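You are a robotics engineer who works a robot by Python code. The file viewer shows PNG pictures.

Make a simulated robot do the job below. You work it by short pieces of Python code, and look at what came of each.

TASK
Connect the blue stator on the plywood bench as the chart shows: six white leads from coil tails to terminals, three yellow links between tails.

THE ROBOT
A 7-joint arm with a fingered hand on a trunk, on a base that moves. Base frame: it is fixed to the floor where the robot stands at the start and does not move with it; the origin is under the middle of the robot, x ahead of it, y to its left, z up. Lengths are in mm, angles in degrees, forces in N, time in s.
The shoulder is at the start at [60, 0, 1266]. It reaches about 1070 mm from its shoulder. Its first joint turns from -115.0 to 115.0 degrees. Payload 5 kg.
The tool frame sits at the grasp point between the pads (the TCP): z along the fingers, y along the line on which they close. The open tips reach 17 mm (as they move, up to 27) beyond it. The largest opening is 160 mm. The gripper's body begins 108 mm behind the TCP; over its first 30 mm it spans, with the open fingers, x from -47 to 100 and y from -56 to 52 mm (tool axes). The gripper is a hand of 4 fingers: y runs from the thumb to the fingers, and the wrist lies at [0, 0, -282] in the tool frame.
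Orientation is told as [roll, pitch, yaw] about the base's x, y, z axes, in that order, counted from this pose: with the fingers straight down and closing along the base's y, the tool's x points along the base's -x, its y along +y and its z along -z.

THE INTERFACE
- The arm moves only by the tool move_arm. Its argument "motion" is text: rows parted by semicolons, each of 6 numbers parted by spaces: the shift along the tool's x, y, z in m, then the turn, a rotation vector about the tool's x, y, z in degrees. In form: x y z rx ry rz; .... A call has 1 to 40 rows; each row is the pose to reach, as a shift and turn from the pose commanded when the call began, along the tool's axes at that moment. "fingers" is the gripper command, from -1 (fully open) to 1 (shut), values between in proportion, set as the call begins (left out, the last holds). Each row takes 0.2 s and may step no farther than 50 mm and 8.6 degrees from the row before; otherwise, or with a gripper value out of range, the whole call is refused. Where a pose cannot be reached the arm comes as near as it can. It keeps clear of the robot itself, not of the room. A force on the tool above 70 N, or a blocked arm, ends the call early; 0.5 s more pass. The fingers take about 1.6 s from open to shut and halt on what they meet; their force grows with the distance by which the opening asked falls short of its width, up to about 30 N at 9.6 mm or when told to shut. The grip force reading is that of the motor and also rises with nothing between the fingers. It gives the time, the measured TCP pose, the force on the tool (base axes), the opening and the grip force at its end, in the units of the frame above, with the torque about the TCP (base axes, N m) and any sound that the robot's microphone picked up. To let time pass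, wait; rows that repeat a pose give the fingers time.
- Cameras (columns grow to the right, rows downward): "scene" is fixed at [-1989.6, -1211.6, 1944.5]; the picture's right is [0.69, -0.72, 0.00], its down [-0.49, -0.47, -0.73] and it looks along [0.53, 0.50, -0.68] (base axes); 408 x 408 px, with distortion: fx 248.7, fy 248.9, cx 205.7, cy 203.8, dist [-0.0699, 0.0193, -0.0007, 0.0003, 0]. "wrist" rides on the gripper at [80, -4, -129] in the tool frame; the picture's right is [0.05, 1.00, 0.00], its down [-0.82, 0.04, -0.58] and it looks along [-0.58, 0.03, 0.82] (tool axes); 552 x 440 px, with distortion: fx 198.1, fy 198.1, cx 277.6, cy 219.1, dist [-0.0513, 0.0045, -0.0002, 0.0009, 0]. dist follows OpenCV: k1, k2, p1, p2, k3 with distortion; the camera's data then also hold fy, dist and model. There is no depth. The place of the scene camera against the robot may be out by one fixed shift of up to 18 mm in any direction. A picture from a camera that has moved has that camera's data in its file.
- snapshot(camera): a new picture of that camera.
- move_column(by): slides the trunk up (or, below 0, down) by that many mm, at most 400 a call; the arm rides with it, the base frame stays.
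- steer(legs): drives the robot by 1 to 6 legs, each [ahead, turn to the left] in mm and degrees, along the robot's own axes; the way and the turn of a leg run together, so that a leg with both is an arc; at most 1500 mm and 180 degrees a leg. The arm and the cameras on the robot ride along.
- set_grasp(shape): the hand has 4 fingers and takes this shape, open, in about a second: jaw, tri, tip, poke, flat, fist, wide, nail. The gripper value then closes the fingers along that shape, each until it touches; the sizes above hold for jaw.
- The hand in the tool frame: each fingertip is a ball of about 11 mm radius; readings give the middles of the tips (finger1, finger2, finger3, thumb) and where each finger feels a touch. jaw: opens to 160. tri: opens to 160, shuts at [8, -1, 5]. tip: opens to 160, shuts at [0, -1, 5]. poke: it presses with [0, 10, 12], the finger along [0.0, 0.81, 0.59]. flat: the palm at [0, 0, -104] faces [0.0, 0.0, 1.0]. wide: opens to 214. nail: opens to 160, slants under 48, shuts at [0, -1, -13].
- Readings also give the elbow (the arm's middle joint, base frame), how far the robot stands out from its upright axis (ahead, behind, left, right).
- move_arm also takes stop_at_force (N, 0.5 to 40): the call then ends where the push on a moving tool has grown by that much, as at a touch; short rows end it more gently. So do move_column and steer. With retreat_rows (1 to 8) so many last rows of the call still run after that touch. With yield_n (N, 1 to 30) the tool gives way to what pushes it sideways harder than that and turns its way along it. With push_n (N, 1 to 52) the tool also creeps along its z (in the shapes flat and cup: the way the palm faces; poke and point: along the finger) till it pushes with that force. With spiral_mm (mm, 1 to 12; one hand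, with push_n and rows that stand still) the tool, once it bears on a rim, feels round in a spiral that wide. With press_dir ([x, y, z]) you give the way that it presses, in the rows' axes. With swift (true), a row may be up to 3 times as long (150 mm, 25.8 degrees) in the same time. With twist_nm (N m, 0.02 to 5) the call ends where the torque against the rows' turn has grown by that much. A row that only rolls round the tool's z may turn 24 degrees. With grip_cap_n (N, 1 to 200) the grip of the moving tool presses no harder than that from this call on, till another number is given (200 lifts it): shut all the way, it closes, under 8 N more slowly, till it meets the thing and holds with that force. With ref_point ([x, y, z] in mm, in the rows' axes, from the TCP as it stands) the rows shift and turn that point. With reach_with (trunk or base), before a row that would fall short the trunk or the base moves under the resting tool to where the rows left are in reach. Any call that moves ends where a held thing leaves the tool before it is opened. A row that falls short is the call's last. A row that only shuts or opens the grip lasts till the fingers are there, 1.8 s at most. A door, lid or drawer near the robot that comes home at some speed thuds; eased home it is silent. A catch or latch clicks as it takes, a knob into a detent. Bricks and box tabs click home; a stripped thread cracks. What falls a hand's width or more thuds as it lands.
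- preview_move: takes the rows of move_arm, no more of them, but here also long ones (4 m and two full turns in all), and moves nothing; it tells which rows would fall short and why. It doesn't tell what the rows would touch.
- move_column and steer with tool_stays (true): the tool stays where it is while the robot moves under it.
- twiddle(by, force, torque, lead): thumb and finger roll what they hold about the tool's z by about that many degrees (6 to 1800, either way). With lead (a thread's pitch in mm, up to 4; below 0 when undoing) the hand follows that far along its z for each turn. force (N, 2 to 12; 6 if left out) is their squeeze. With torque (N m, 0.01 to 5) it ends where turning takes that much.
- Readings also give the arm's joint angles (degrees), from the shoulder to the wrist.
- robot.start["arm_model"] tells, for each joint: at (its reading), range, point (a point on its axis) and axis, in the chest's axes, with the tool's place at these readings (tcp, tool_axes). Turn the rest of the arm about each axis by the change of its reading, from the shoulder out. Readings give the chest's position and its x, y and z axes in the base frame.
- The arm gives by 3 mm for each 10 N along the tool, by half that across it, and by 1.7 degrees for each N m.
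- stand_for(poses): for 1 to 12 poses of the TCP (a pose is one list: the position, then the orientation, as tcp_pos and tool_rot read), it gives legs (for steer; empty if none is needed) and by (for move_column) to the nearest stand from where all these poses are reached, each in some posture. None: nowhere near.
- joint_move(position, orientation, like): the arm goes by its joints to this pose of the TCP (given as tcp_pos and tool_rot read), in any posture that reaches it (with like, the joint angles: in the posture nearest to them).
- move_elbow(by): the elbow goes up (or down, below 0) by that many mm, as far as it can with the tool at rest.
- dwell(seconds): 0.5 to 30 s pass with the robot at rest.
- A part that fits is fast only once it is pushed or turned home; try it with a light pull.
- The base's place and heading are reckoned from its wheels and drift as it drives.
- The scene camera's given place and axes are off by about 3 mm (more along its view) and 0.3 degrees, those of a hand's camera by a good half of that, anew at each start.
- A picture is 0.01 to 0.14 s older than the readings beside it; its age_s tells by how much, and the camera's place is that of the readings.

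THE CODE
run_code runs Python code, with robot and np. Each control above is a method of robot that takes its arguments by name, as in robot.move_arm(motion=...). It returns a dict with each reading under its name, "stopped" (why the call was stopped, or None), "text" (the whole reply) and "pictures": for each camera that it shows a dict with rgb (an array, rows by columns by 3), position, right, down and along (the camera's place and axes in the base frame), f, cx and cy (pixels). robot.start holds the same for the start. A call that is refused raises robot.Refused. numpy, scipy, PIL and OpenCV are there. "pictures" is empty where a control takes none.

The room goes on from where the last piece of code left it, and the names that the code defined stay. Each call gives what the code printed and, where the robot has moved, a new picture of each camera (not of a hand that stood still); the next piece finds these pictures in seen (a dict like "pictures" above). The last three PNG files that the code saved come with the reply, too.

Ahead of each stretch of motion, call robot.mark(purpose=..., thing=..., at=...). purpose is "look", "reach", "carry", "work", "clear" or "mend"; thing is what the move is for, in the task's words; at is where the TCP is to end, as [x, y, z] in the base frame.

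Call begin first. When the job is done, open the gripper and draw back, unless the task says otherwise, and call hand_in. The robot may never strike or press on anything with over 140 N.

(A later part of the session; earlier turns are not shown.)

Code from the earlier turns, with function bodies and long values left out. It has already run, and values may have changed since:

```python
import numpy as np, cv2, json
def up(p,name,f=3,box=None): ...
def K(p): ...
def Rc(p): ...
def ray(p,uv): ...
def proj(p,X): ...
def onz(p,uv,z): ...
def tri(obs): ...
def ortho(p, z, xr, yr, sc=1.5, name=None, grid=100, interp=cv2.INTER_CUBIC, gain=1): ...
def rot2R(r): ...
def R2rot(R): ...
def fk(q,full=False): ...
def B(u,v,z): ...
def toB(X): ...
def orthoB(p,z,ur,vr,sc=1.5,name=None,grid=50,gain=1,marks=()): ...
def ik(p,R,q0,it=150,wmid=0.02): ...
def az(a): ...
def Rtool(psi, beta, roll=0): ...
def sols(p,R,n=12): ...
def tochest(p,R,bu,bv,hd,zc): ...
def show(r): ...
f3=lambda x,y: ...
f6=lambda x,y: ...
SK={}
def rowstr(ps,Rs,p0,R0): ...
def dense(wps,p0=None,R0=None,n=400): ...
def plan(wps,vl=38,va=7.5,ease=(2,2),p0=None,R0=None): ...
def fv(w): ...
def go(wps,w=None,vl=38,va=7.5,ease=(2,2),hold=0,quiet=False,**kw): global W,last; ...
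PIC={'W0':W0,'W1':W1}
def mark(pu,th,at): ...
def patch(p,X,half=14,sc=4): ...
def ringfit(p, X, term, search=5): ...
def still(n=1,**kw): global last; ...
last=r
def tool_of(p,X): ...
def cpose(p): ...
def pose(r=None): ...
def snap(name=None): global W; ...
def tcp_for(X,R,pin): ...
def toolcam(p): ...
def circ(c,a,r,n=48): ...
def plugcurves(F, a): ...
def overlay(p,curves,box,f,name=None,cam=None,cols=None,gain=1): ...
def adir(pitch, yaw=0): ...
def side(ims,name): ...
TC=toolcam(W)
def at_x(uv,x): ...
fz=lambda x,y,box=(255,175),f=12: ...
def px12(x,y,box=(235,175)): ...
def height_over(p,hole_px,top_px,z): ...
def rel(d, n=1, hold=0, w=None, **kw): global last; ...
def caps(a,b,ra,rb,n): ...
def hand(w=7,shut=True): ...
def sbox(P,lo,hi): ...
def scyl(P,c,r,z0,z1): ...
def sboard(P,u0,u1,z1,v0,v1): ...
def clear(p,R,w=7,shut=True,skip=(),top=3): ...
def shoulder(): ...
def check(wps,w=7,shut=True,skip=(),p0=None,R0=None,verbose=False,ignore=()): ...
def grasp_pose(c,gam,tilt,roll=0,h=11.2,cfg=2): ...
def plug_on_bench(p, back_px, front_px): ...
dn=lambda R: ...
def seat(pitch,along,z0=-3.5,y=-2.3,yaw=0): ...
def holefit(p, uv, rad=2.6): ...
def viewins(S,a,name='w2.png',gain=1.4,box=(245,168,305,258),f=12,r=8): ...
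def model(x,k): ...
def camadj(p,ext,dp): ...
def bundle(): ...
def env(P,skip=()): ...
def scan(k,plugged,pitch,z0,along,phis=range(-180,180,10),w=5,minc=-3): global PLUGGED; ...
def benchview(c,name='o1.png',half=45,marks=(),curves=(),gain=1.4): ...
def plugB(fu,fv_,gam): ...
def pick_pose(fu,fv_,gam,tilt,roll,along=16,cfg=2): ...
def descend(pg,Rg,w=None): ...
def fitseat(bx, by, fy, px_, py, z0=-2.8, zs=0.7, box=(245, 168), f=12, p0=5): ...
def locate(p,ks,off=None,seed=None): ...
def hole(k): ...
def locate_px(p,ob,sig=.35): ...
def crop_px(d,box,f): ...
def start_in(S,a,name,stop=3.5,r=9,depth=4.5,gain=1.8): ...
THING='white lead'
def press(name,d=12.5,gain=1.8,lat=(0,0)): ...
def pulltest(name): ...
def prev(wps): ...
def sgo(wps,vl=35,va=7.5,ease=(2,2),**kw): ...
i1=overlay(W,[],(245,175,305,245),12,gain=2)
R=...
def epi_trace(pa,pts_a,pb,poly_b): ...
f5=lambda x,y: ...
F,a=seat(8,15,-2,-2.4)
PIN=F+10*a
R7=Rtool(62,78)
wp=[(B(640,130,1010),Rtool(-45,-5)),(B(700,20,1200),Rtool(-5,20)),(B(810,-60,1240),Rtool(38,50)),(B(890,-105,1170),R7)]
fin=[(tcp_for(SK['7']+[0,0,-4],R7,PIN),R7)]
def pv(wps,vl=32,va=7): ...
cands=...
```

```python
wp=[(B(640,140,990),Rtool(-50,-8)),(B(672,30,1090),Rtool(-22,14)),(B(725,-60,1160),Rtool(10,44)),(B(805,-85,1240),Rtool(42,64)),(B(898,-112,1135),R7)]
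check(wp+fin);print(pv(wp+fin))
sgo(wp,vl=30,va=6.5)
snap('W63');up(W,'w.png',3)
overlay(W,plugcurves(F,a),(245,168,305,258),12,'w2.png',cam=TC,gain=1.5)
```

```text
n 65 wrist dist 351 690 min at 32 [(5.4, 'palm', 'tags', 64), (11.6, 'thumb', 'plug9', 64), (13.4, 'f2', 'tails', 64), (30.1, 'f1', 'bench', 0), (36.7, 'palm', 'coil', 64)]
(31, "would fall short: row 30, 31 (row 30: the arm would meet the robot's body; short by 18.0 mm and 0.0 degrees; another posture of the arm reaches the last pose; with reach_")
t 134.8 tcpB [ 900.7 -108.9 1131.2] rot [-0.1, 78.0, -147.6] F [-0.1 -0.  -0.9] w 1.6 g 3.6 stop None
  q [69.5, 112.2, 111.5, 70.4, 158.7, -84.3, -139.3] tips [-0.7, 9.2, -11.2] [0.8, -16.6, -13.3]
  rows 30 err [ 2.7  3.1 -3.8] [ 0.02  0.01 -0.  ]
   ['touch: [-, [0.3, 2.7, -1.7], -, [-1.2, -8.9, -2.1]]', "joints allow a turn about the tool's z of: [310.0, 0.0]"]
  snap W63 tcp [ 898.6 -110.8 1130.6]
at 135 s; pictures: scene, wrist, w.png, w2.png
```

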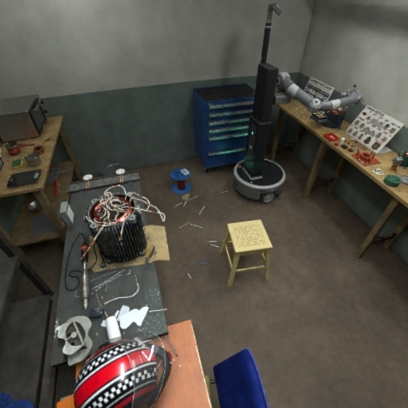

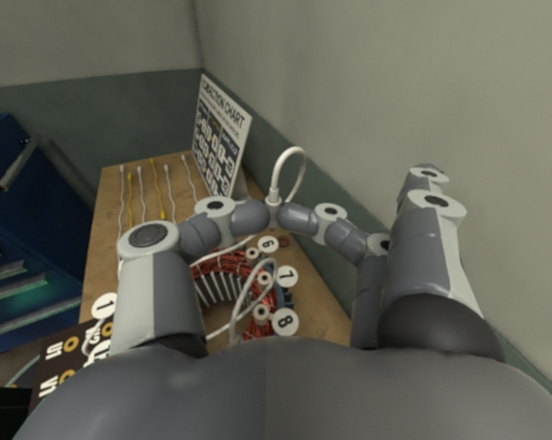

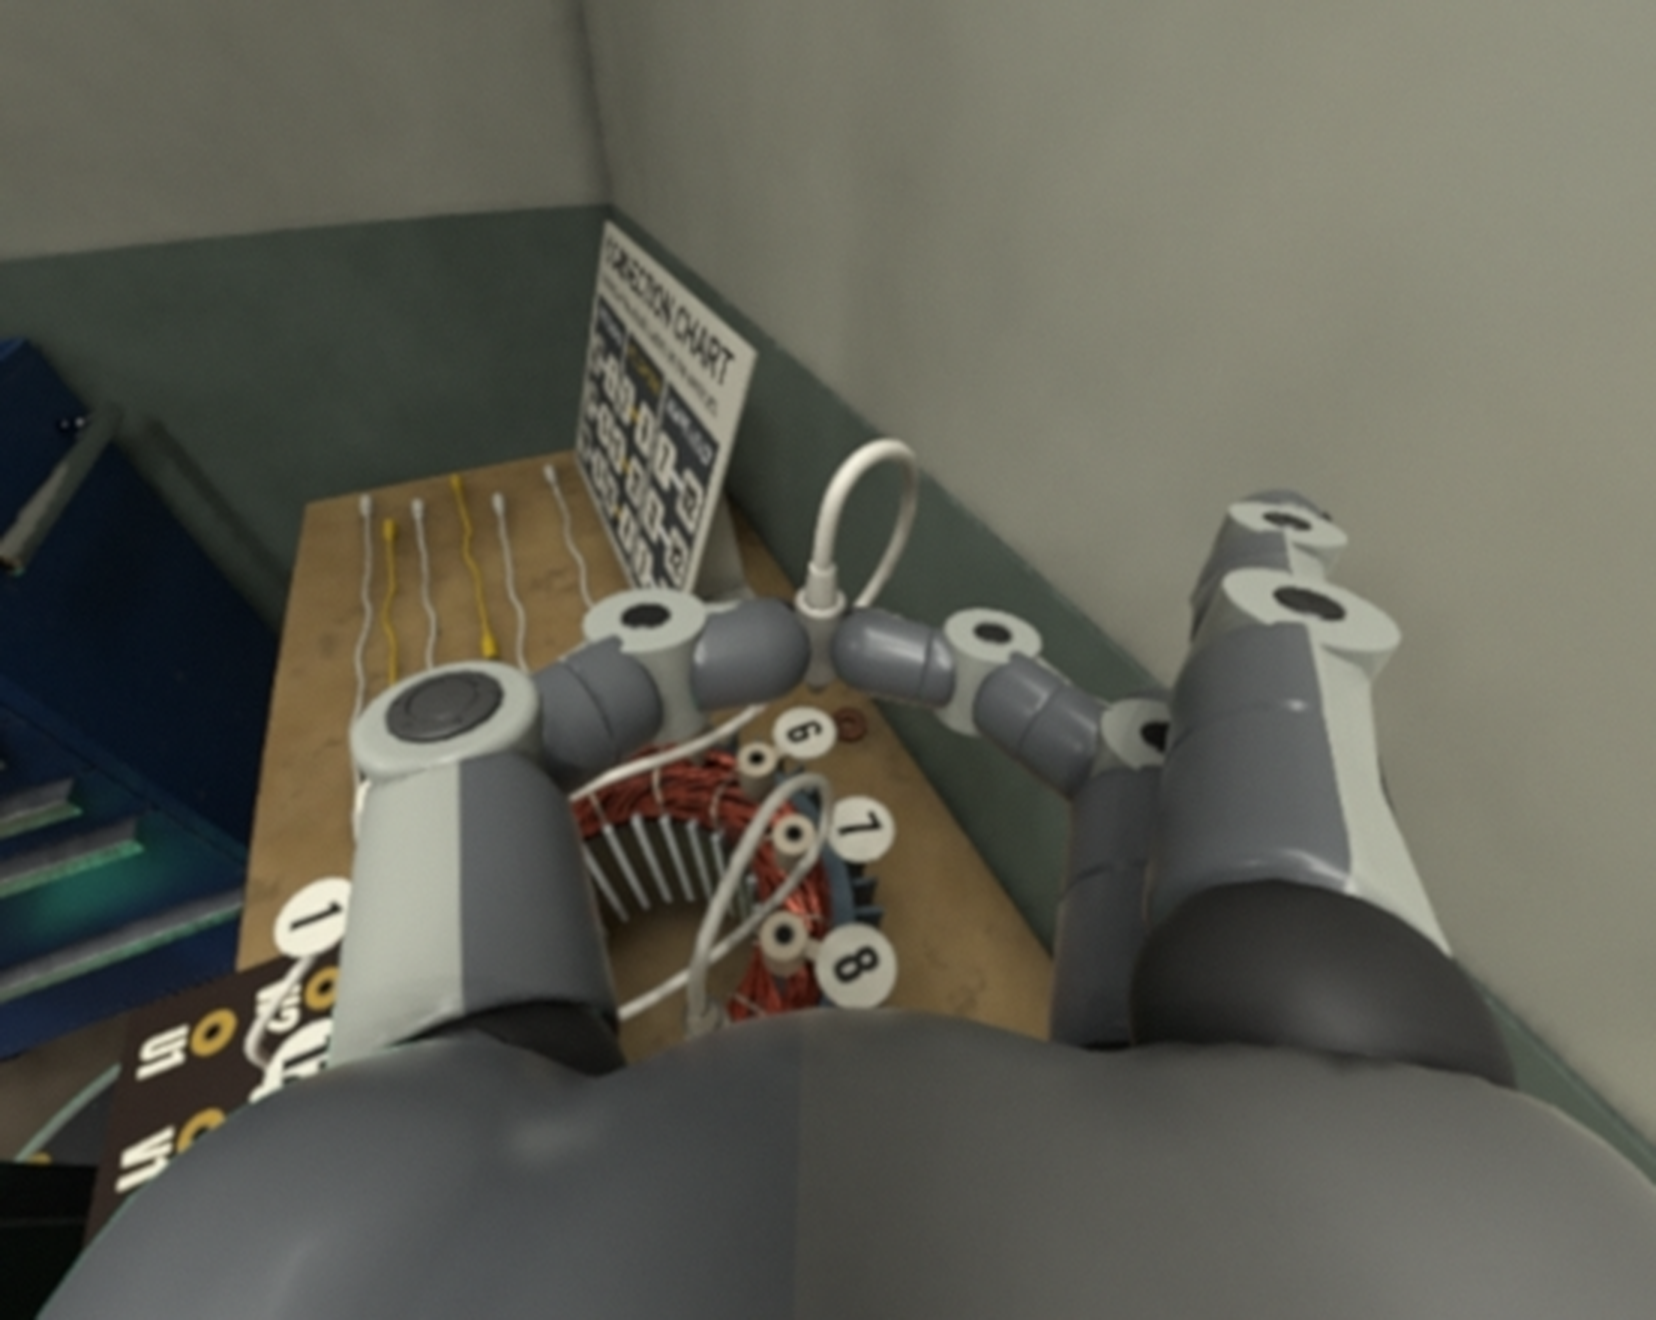

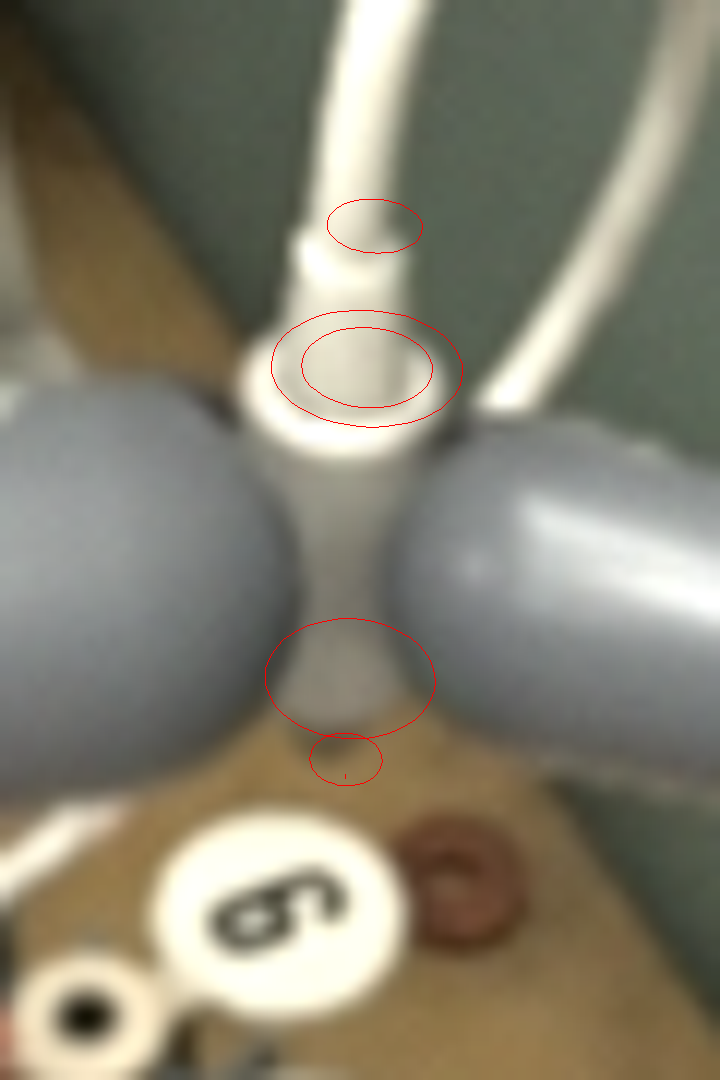

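```python
print(toB(last['elbow']),last['trunk travel left (down, up)'],toB(last['chest position']),last['stands out'])
F,a,PIN=fitseat(343,459,722,325,763,z0=-2,p0=15)
S=SK['7'];t,R=pose()
def armpts(q=None,r=None):
    r=r or last;q=np.array(r['joint angles']) if q is None else q
    p_,R_,pts,axs=fk(q,True);A=np.array(r['chest axes']).T
    return toB(np.array(r['chest position'])+np.vstack([pts,p_])@A.T)
print(armpts().round())
R7=Rtool(62,90-16)
for ph in (45,55,62,70):
    Rr=Rtool(ph,74);print(ph,clear(tcp_for(S+[0,0,-10],Rr,PIN),Rr,3),pv([(tcp_for(S+[0,0,60],Rr,PIN),Rr),(tcp_for(S+[0,0,-10],Rr,PIN),Rr)]))
```

```text
[ 387.189722   -281.65342032 1132.7       ] [-874.0, 116.0] [ 160.39566522   44.67438391 1267.        ] [848.0, 302.0, 345.0, 461.0]
seat pitch,along,z0,y,yaw [15.5 15.5 -1.9 -3.8 -0.3] res [ 0.1 -0.2  0.8  0.  -0.6]
[[ 220.   45. 1167.]
 [ 220.   45. 1267.]
 [ 259.  -55. 1223.]
 [ 387. -280. 1134.]
 [ 510. -327. 1140.]
 [ 771. -352. 1192.]
 [ 803. -291. 1177.]
 [ 899. -108. 1133.]]
45 [(8.4, 'palm', 'tags'), (8.7, 'thumb', 'tails'), (24.5, 'palm', 'plug9')] (7, 'every row is in reach')
55 [(8.4, 'palm', 'tags'), (8.7, 'thumb', 'tails'), (16.7, 'thumb', 'plug9')] (6, 'every row is in reach')
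62 [(8.7, 'palm', 'tags'), (8.7, 'thumb', 'tails'), (9.7, 'thumb', 'plug9')] (5, 'every row is in reach')
70 [(2.5, 'thumb', 'plug9'), (8.7, 'thumb', 'tails'), (13.5, 'f2', 'tags')] (6, "would fall short: row 4, 5, 6 (row 4: the arm would meet the robot's body; short by 7.0 mm and 0.0 degrees; another posture of the arm reaches the last pose; with reach_w")
at 135 s; pictures: scene, wrist
```

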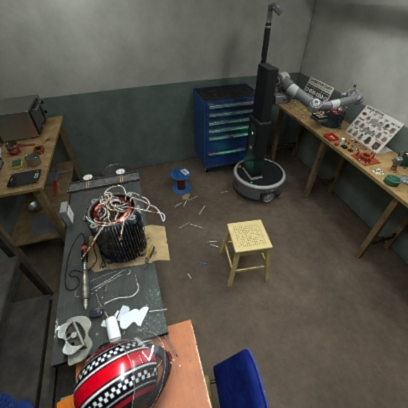

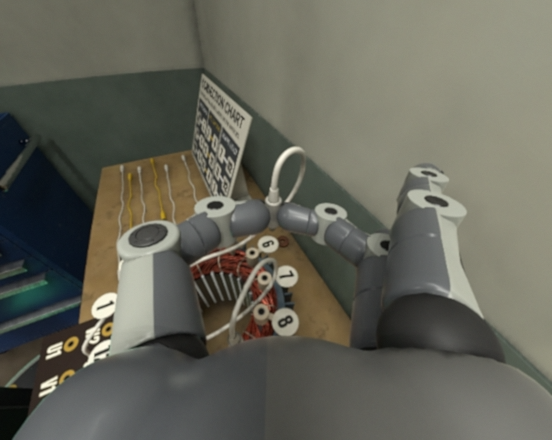

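```python
up(W,'w.png',8,(190,225,330,350));up(PIC['W55'],'w2.png',8,(290,0,420,180))
_=epi_trace(W,[f3(*q) for q in [(700,970),(730,890),(770,810),(810,778),(828,815),(812,860),(770,905),(700,958),(630,1005)]],PIC['W55'],[(377,68),(384,45),(384,25),(375,8),(362,0),(352,5),(345,25),(339,60),(336,100),(333,135),(325,165),(312,195)])
```

```text
[ 841. -157. 1079.] 0.3 | [ 857. -125. 1037.] 0.3 | [ 875. -121. 1072.] 0.1 | [ 887. -123. 1084.] 1.2 | [ 894. -123. 1055.] 0.3 | [ 888. -125. 1032.] 0.1 | [ 870. -129. 1018.] 0.3 | [ 841. -132. 1011.] 0.7 | [ 823. -156. 1075.] 0.0 |
at 135 s; pictures: w.png, w2.png
```

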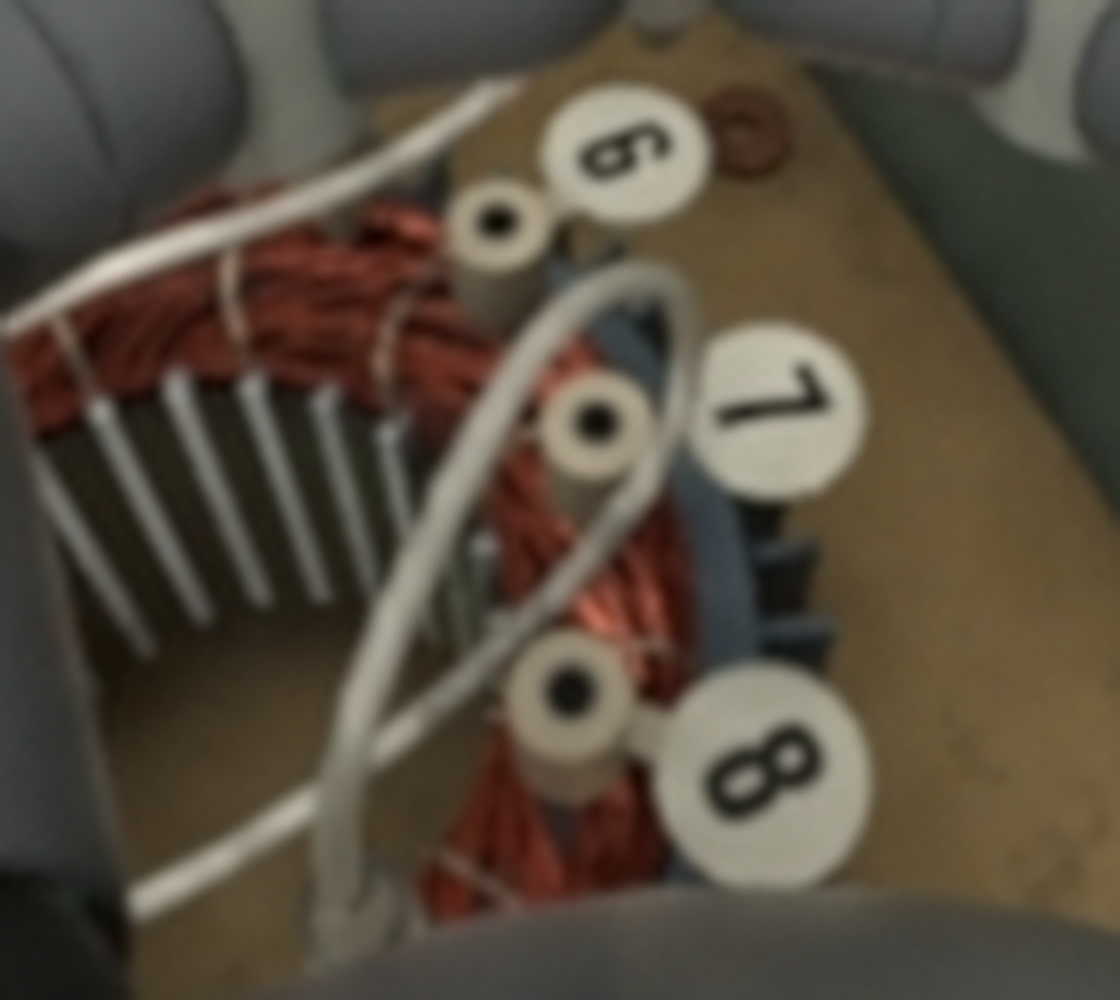

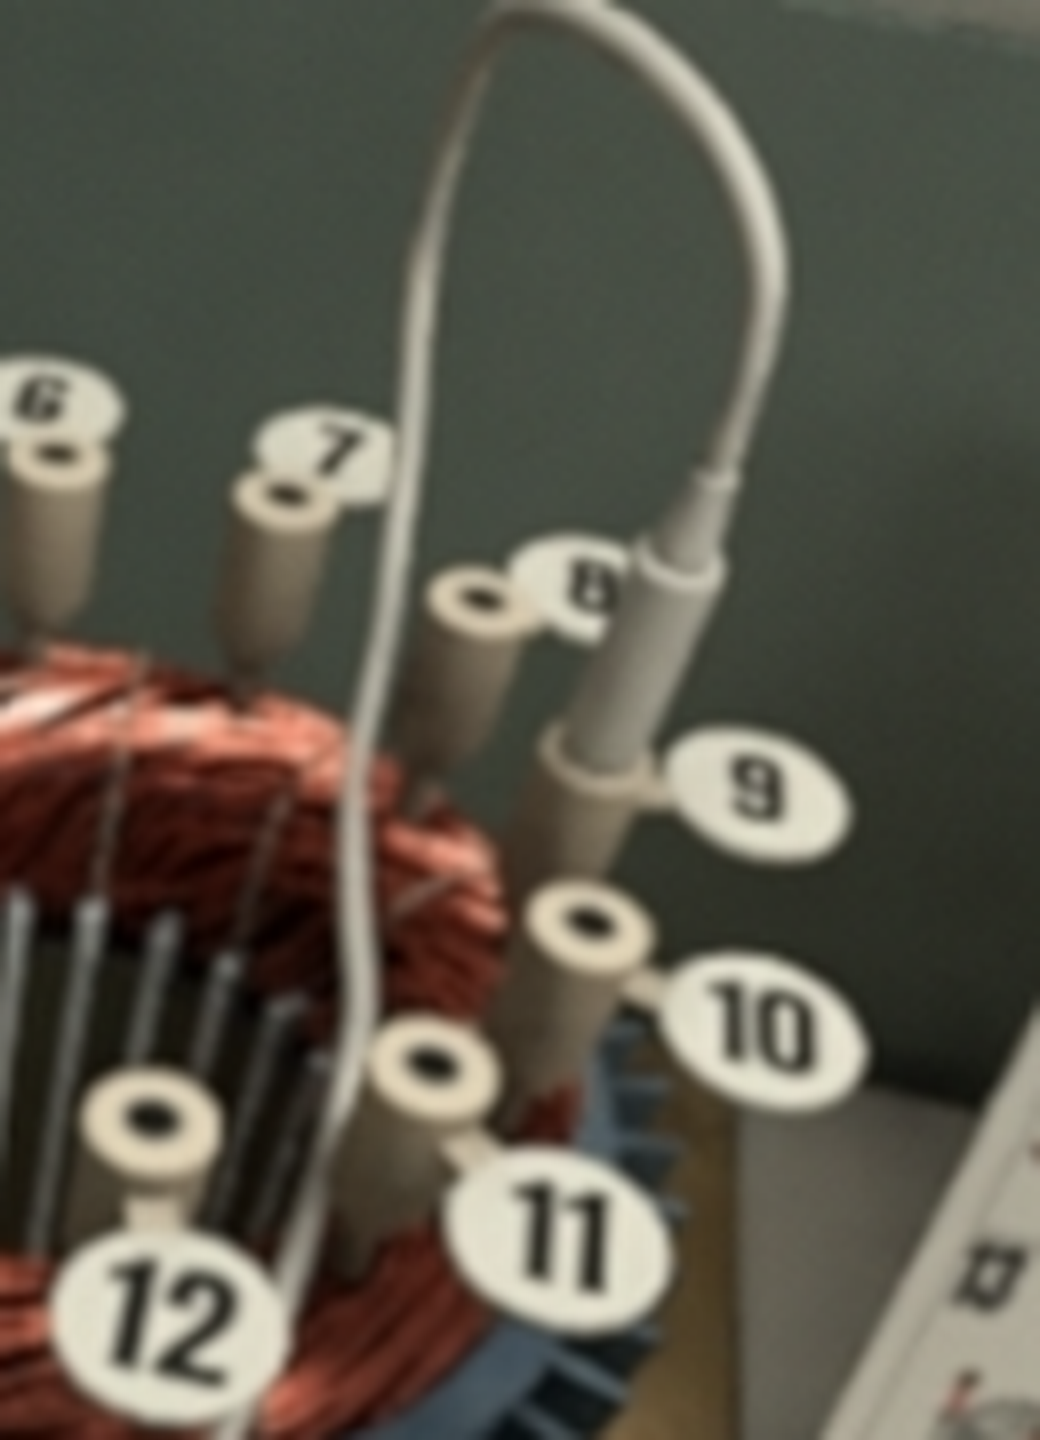

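```python
import inspect
print(THING)
snap('cur');up(W,'w1.png',2)
s=robot.snapshot(camera='scene')['pictures']['scene'];up(s,'s1.png',2)
```

```text
white lead
  snap cur tcp [ 898.6 -110.8 1130.6]
at 135 s; pictures: w1.png, s1.png
```

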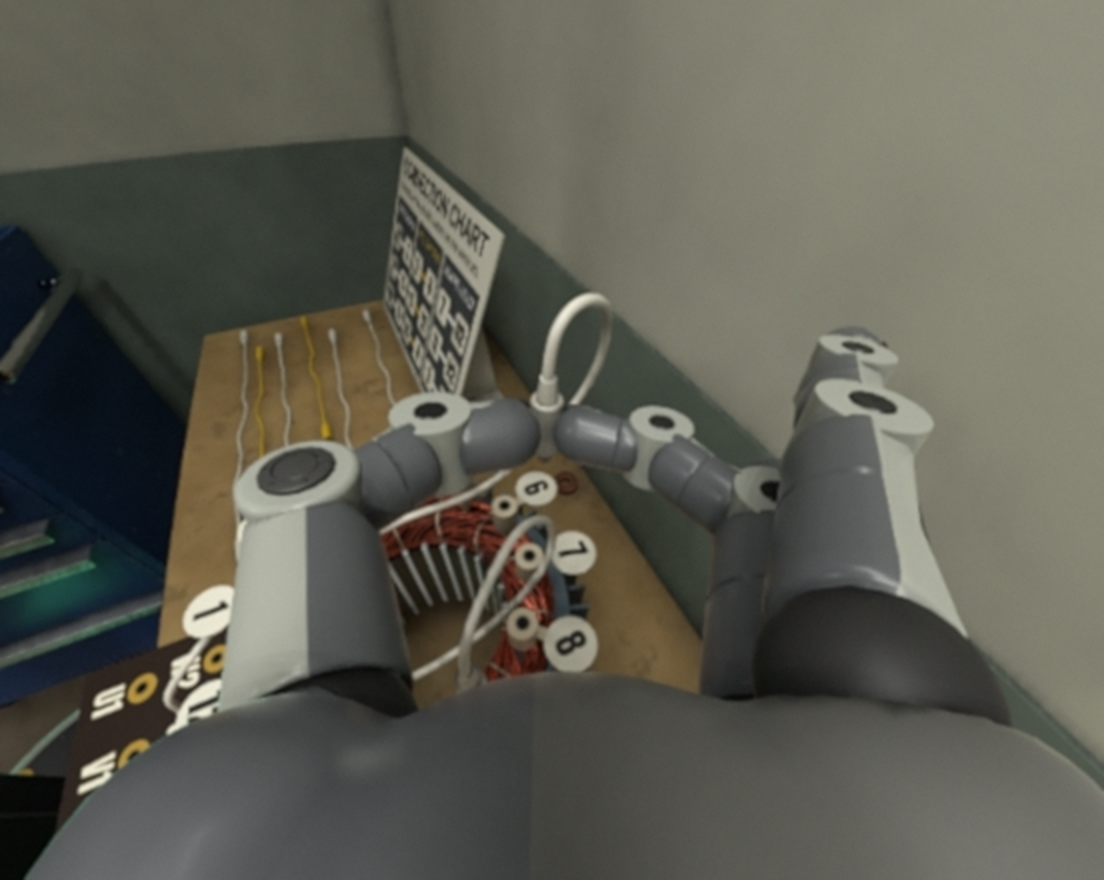

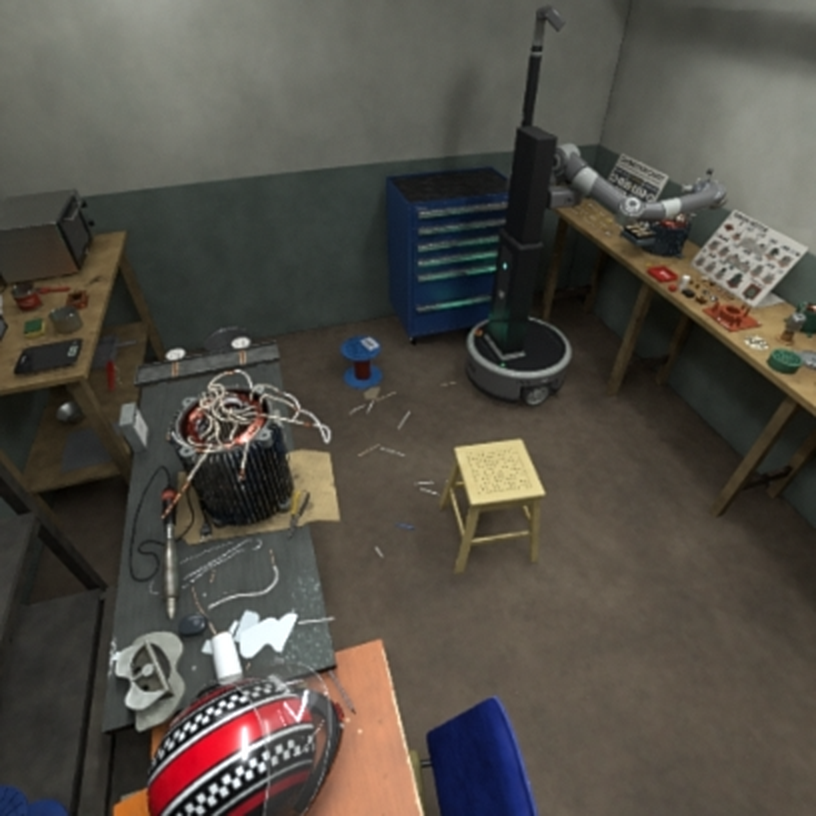

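```python
R7=Rtool(54,74.5);S=SK['7']
ph=tcp_for(S+[0,0,9],R7,PIN);print(toB(ph))
wp=[(ph+az(54)*20+[0,0,40],R7),(ph+az(54)*20+[0,0,12],R7),(ph,R7)]
check(wp,w=2);print(pv(wp))
mark('carry',THING,ph)
sgo(wp,vl=12,va=3,ease=(1,1),stop_at_force=5)
snap('h7');up(W,'w1.png',2)
side([viewins(S,a,None,r=8,gain=1.5),overlay(W,[],(245,168,305,258),12,gain=1.5)],'w2.png')
```

```text
[ 893.24662339 -110.68628007 1061.16344485]
n 7 wrist dist 644 670 min at 3 [(14.9, 'palm', 'plug9', 4), (25.8, 'palm', 'tails', 5), (26.4, 'palm', 'tags', 6), (48.1, 'f1', 'wall', 1), (54.1, 'palm', 'coil', 6)]
(5, 'every row is in reach')
t 138.8 tcpB [ 893.4 -109.4 1064.2] rot [-1.1, 74.4, -156.7] F [-0.   0.7  0.2] w 1.6 g 3.6 stop None
  q [77.9, 111.9, 98.5, 80.3, 153.1, -66.1, -145.7] tips [-0.7, 9.2, -11.2] [0.8, -16.6, -13.3]
  rows 9 err [0.2 1.2 3. ] [ 0.23  0.21 -0.14]
   ['touch: [-, [-0.1, 3.6, -2.0], -, [-1.3, -9.2, -2.0]]', "joints allow a turn about the tool's z of: [320.0, 0.0]"]
  snap h7 tcp [ 891.5 -110.7 1063.8]
hole-pin (bench) [  1.9  -0.  -11.6] tool [-10.9   1.6   4.1] axis tilt [-0.009  0.007 -1.   ]
at 139 s; pictures: scene, wrist, w1.png, w2.png
```

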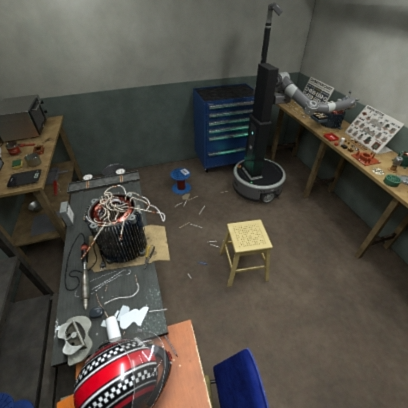

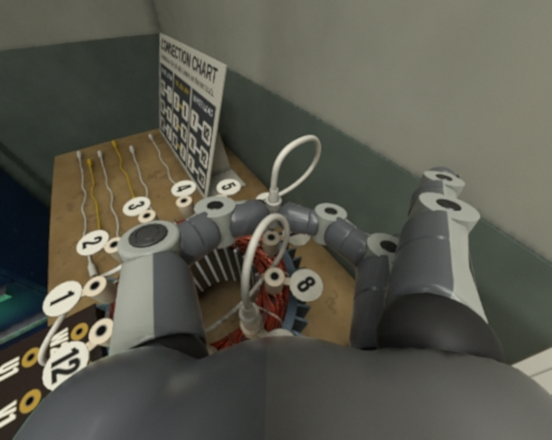

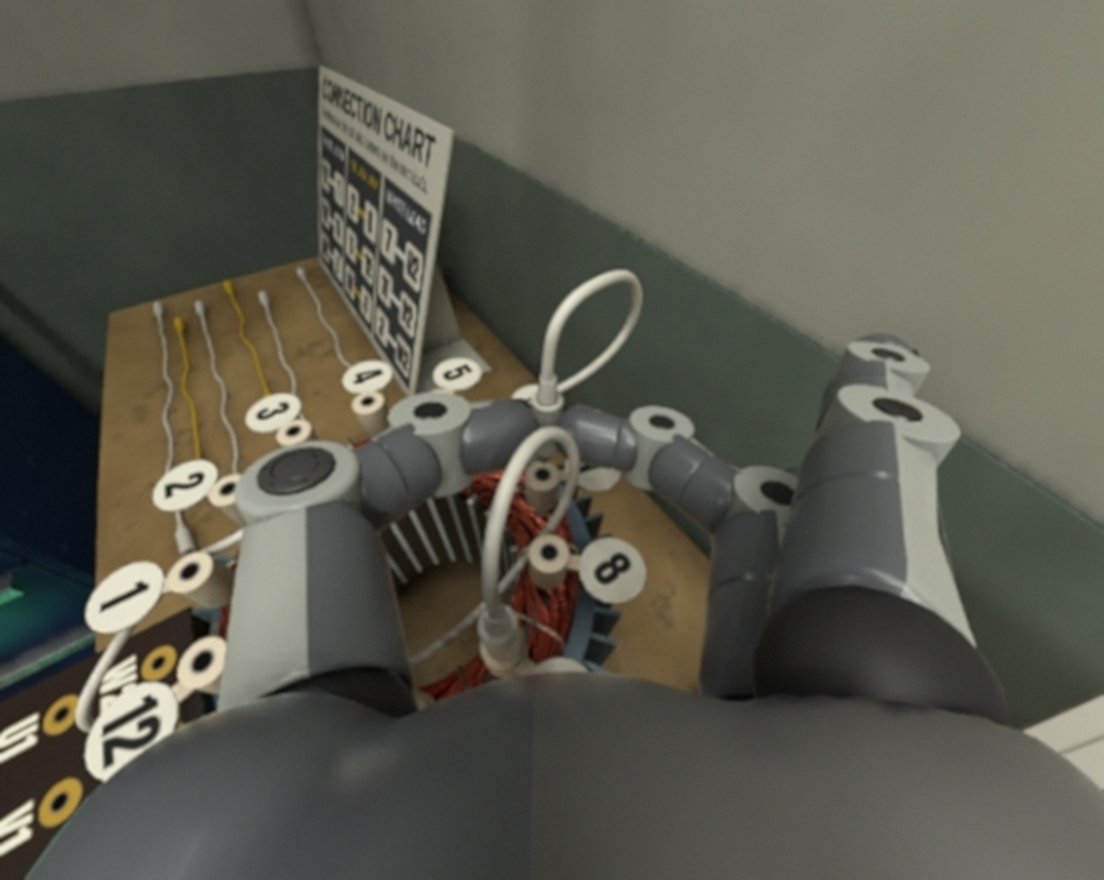

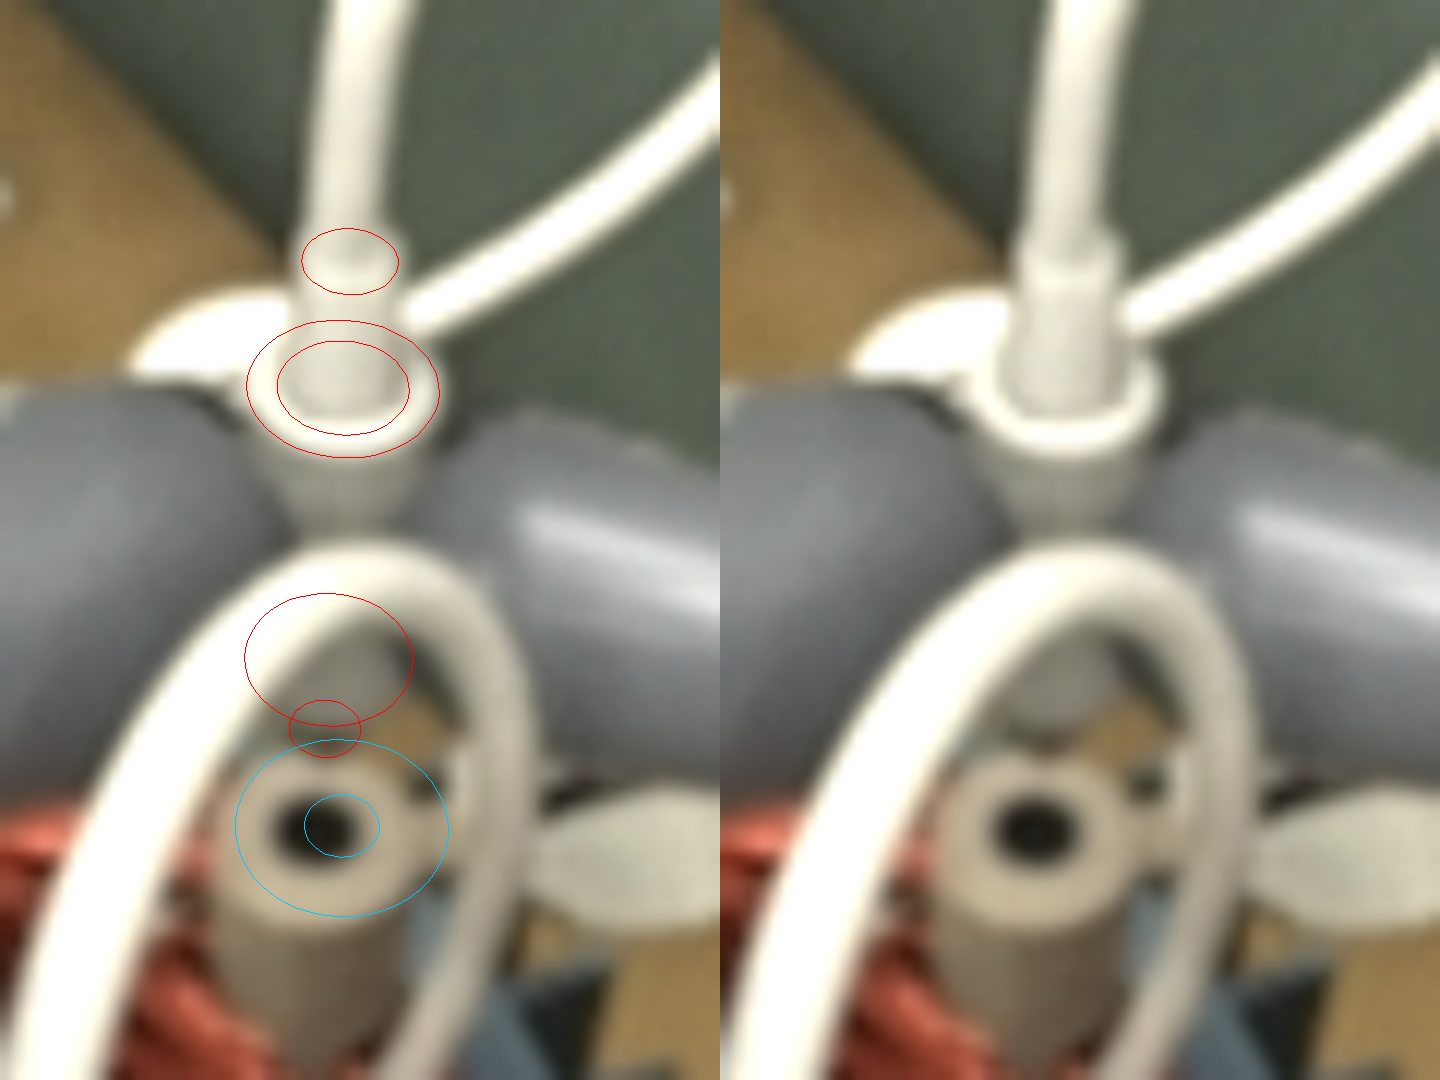

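```python
seed={'7':px12(315,830,(245,168)),'8':(274.2,276),'3':(146.8,215.3),'4':(184,200.3),'1':(95,286),'12':(100.5,329.5)}
print(seed['7'])
LOC,ob=locate(W,['7','8','3','4','1','12'],seed=seed)
print({k:np.round(v,1) for k,v in ob.items()})
S=hole('7');print(toB(S),toB(LOC['7']))
side([viewins(S,a,None,r=8,gain=1.5),overlay(W,[],(245,168,305,258),12,gain=2.5)],'w2.png')
```

```text
(270.75, 236.66666666666669)
shift [-1.5  0.8 -0.9] [ 0.01 -0.04  0.14] res {'7': [0.1, 0.0], '8': [0.0, 0.0], '3': [0.1, 0.0], '4': [0.1, 0.1], '1': [-0.1, -0.0], '12': [-0.1, -0.1]}
{'7': array([270.9, 236.8]), '8': array([274.1, 275.7]), '3': array([146.2, 215.1]), '4': array([183.4, 200.2]), '1': array([ 94.3, 285.2]), '12': array([100.7, 330.2])}
[ 887.34228428 -108.84980494 1026.42704985] [ 887.38044915 -108.88302225 1026.42379456]
hole-pin (bench) [  0.3   1.  -12.4] tool [-11.7  -0.3   4.2] axis tilt [-0.009  0.007 -1.   ]
at 139 s; pictures: w2.png
```

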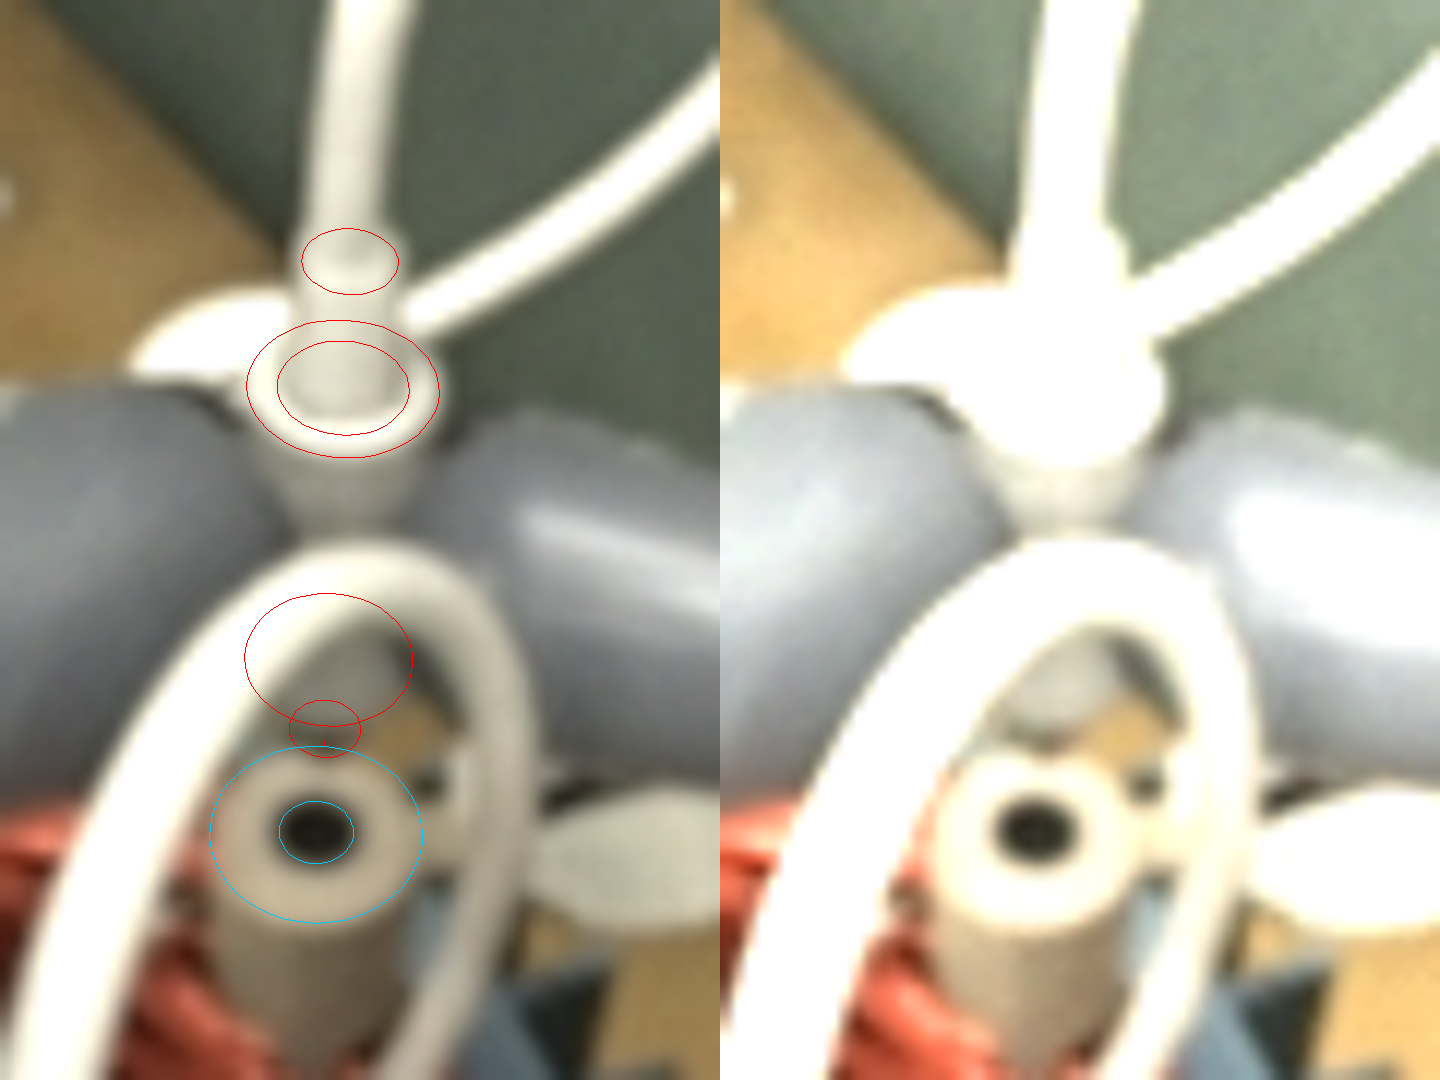

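```python
t,R=pose();print(pv([(tcp_for(S+[0,0,-11],R,PIN),R)]))
start_in(S,a,'i7',r=8,gain=1.5)
```

```text
(3, 'every row is in reach')
t 140.7 tcpB [ 893.5 -111.4 1046. ] rot [-1.1, 74.4, -156.6] F [-0.1  0.6  1.4] w 1.6 g 3.4 stop None
  q [77.8, 111.9, 96.5, 79.3, 154.6, -65.2, -148.4] tips [-0.7, 9.2, -11.2] [0.8, -16.6, -13.3]
  rows 7 err [ 1.7 -1.6 -0.9] [-0.07  0.02  0.05]
   ['touch: [-, [1.3, 2.3, -1.3], -, [0.1, -9.0, -1.2]]', "joints allow a turn about the tool's z of: [320.0, 0.0]"]
  snap i7 tcp [ 894.4 -110.8 1045.6]
hole-pin (bench) [-2.6  1.   5.7] tool [ 5.3 -2.7 -2.2] axis tilt [-0.009  0.006 -1.   ]
at 141 s; pictures: scene, wrist, w2.png
```

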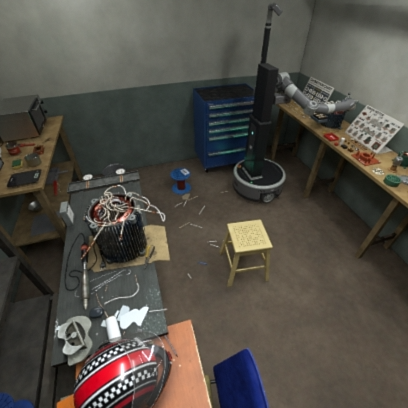

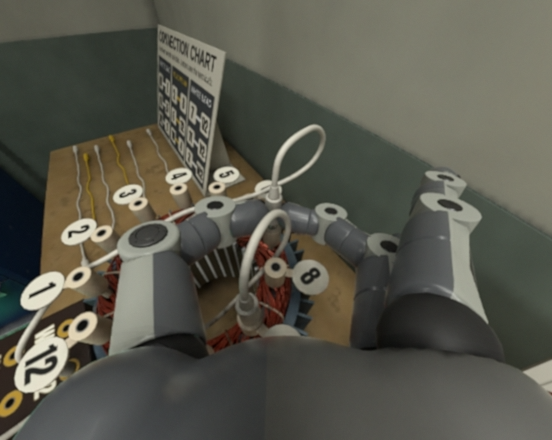

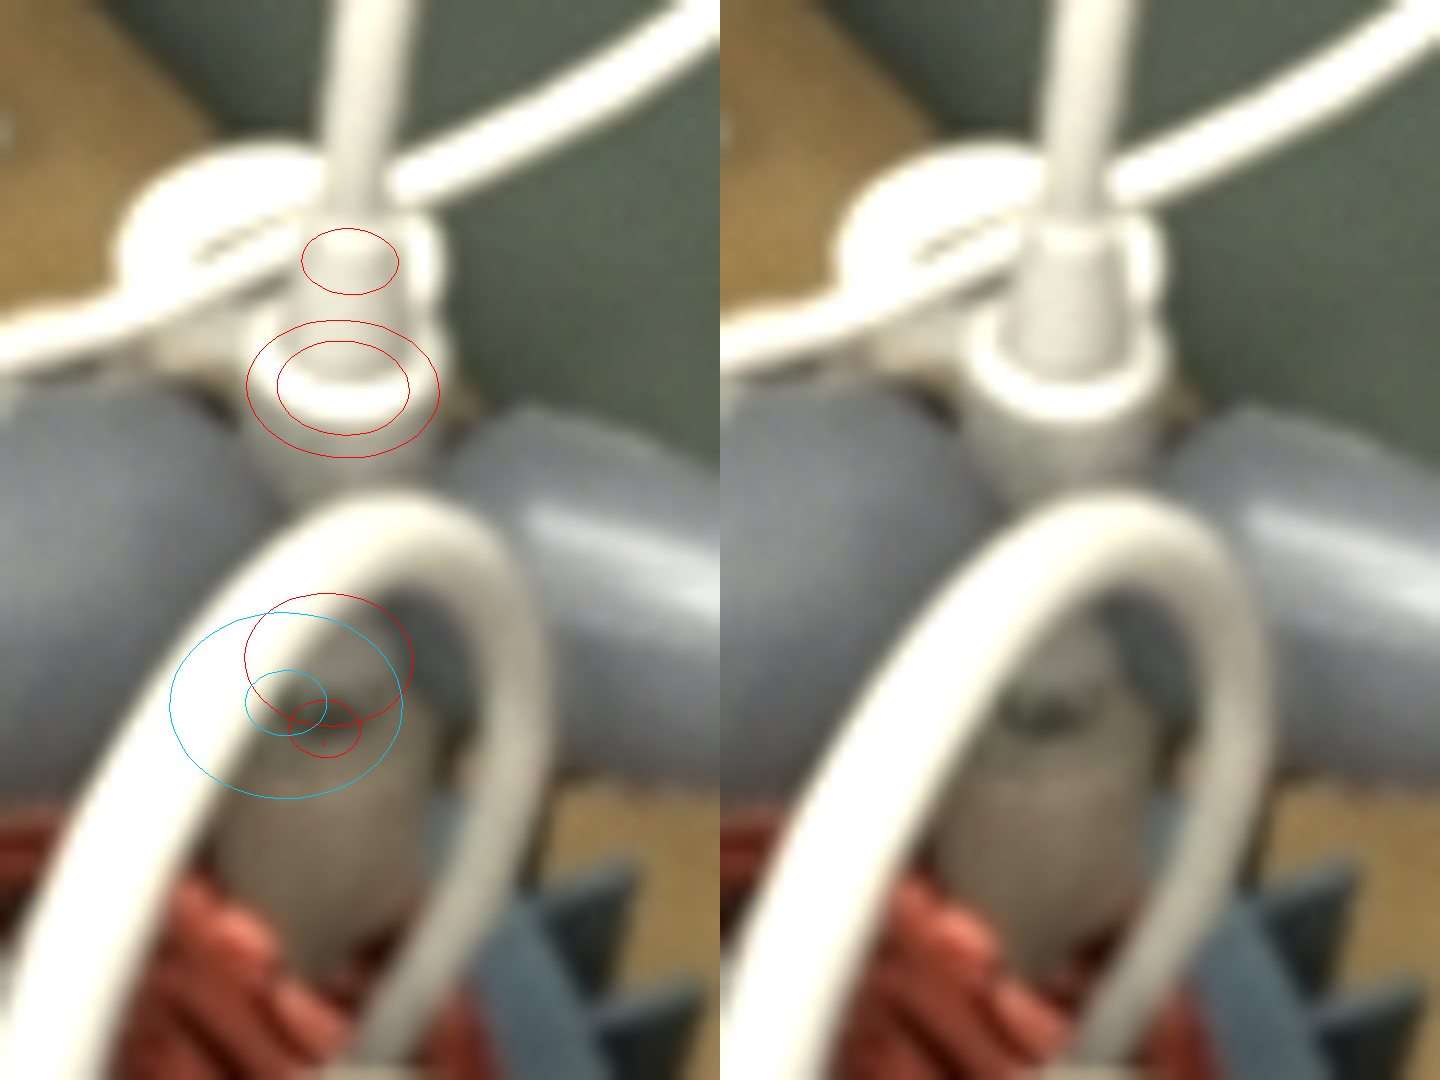

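```python
ok=press('p7');print(ok)
side([viewins(S,a,None,r=8,gain=1.5),overlay(W,[],(245,168,305,258),12,gain=1.5)],'w2.png')
```

```text
t 141.4 tcpB [ 893.5 -111.5 1045.9] rot [-1.1, 74.4, -156.7] F [-0.8  1.3  1.1] w 0.7 g 13.5 stop None
  q [77.8, 111.9, 96.5, 79.3, 154.6, -65.2, -148.4] tips [-0.7, 9.2, -11.2] [0.8, -16.6, -13.3]
   ['touch: [-, [2.2, 3.3, -0.9], -, [1.1, -9.0, -0.8]]']
t 143.3 tcpB [ 892.7 -110.9 1039.2] rot [-1.1, 74.7, -156.8] F [-0.4 -1.4  9.9] w 0.1 g 30.3 stop None
  q [77.9, 111.4, 94.8, 78.9, 156.2, -64.2, -150.6] tips [-0.7, 9.2, -11.2] [-0.1, -16.7, -12.2]
   ['mean force: [-1.1, -0.25, 8.45]', 'touch: [-, [1.8, 2.9, -1.2], -, [0.8, -8.8, -0.1]]', 'heard: snap']
  snap p7 tcp [ 891.7 -111.6 1039.5]
True
hole-pin (bench) [-0.1  1.8 11.9] tool [11.9 -1.2 -1.8] axis tilt [-0.005  0.01  -1.   ]
at 143 s; pictures: scene, wrist, w2.png
```

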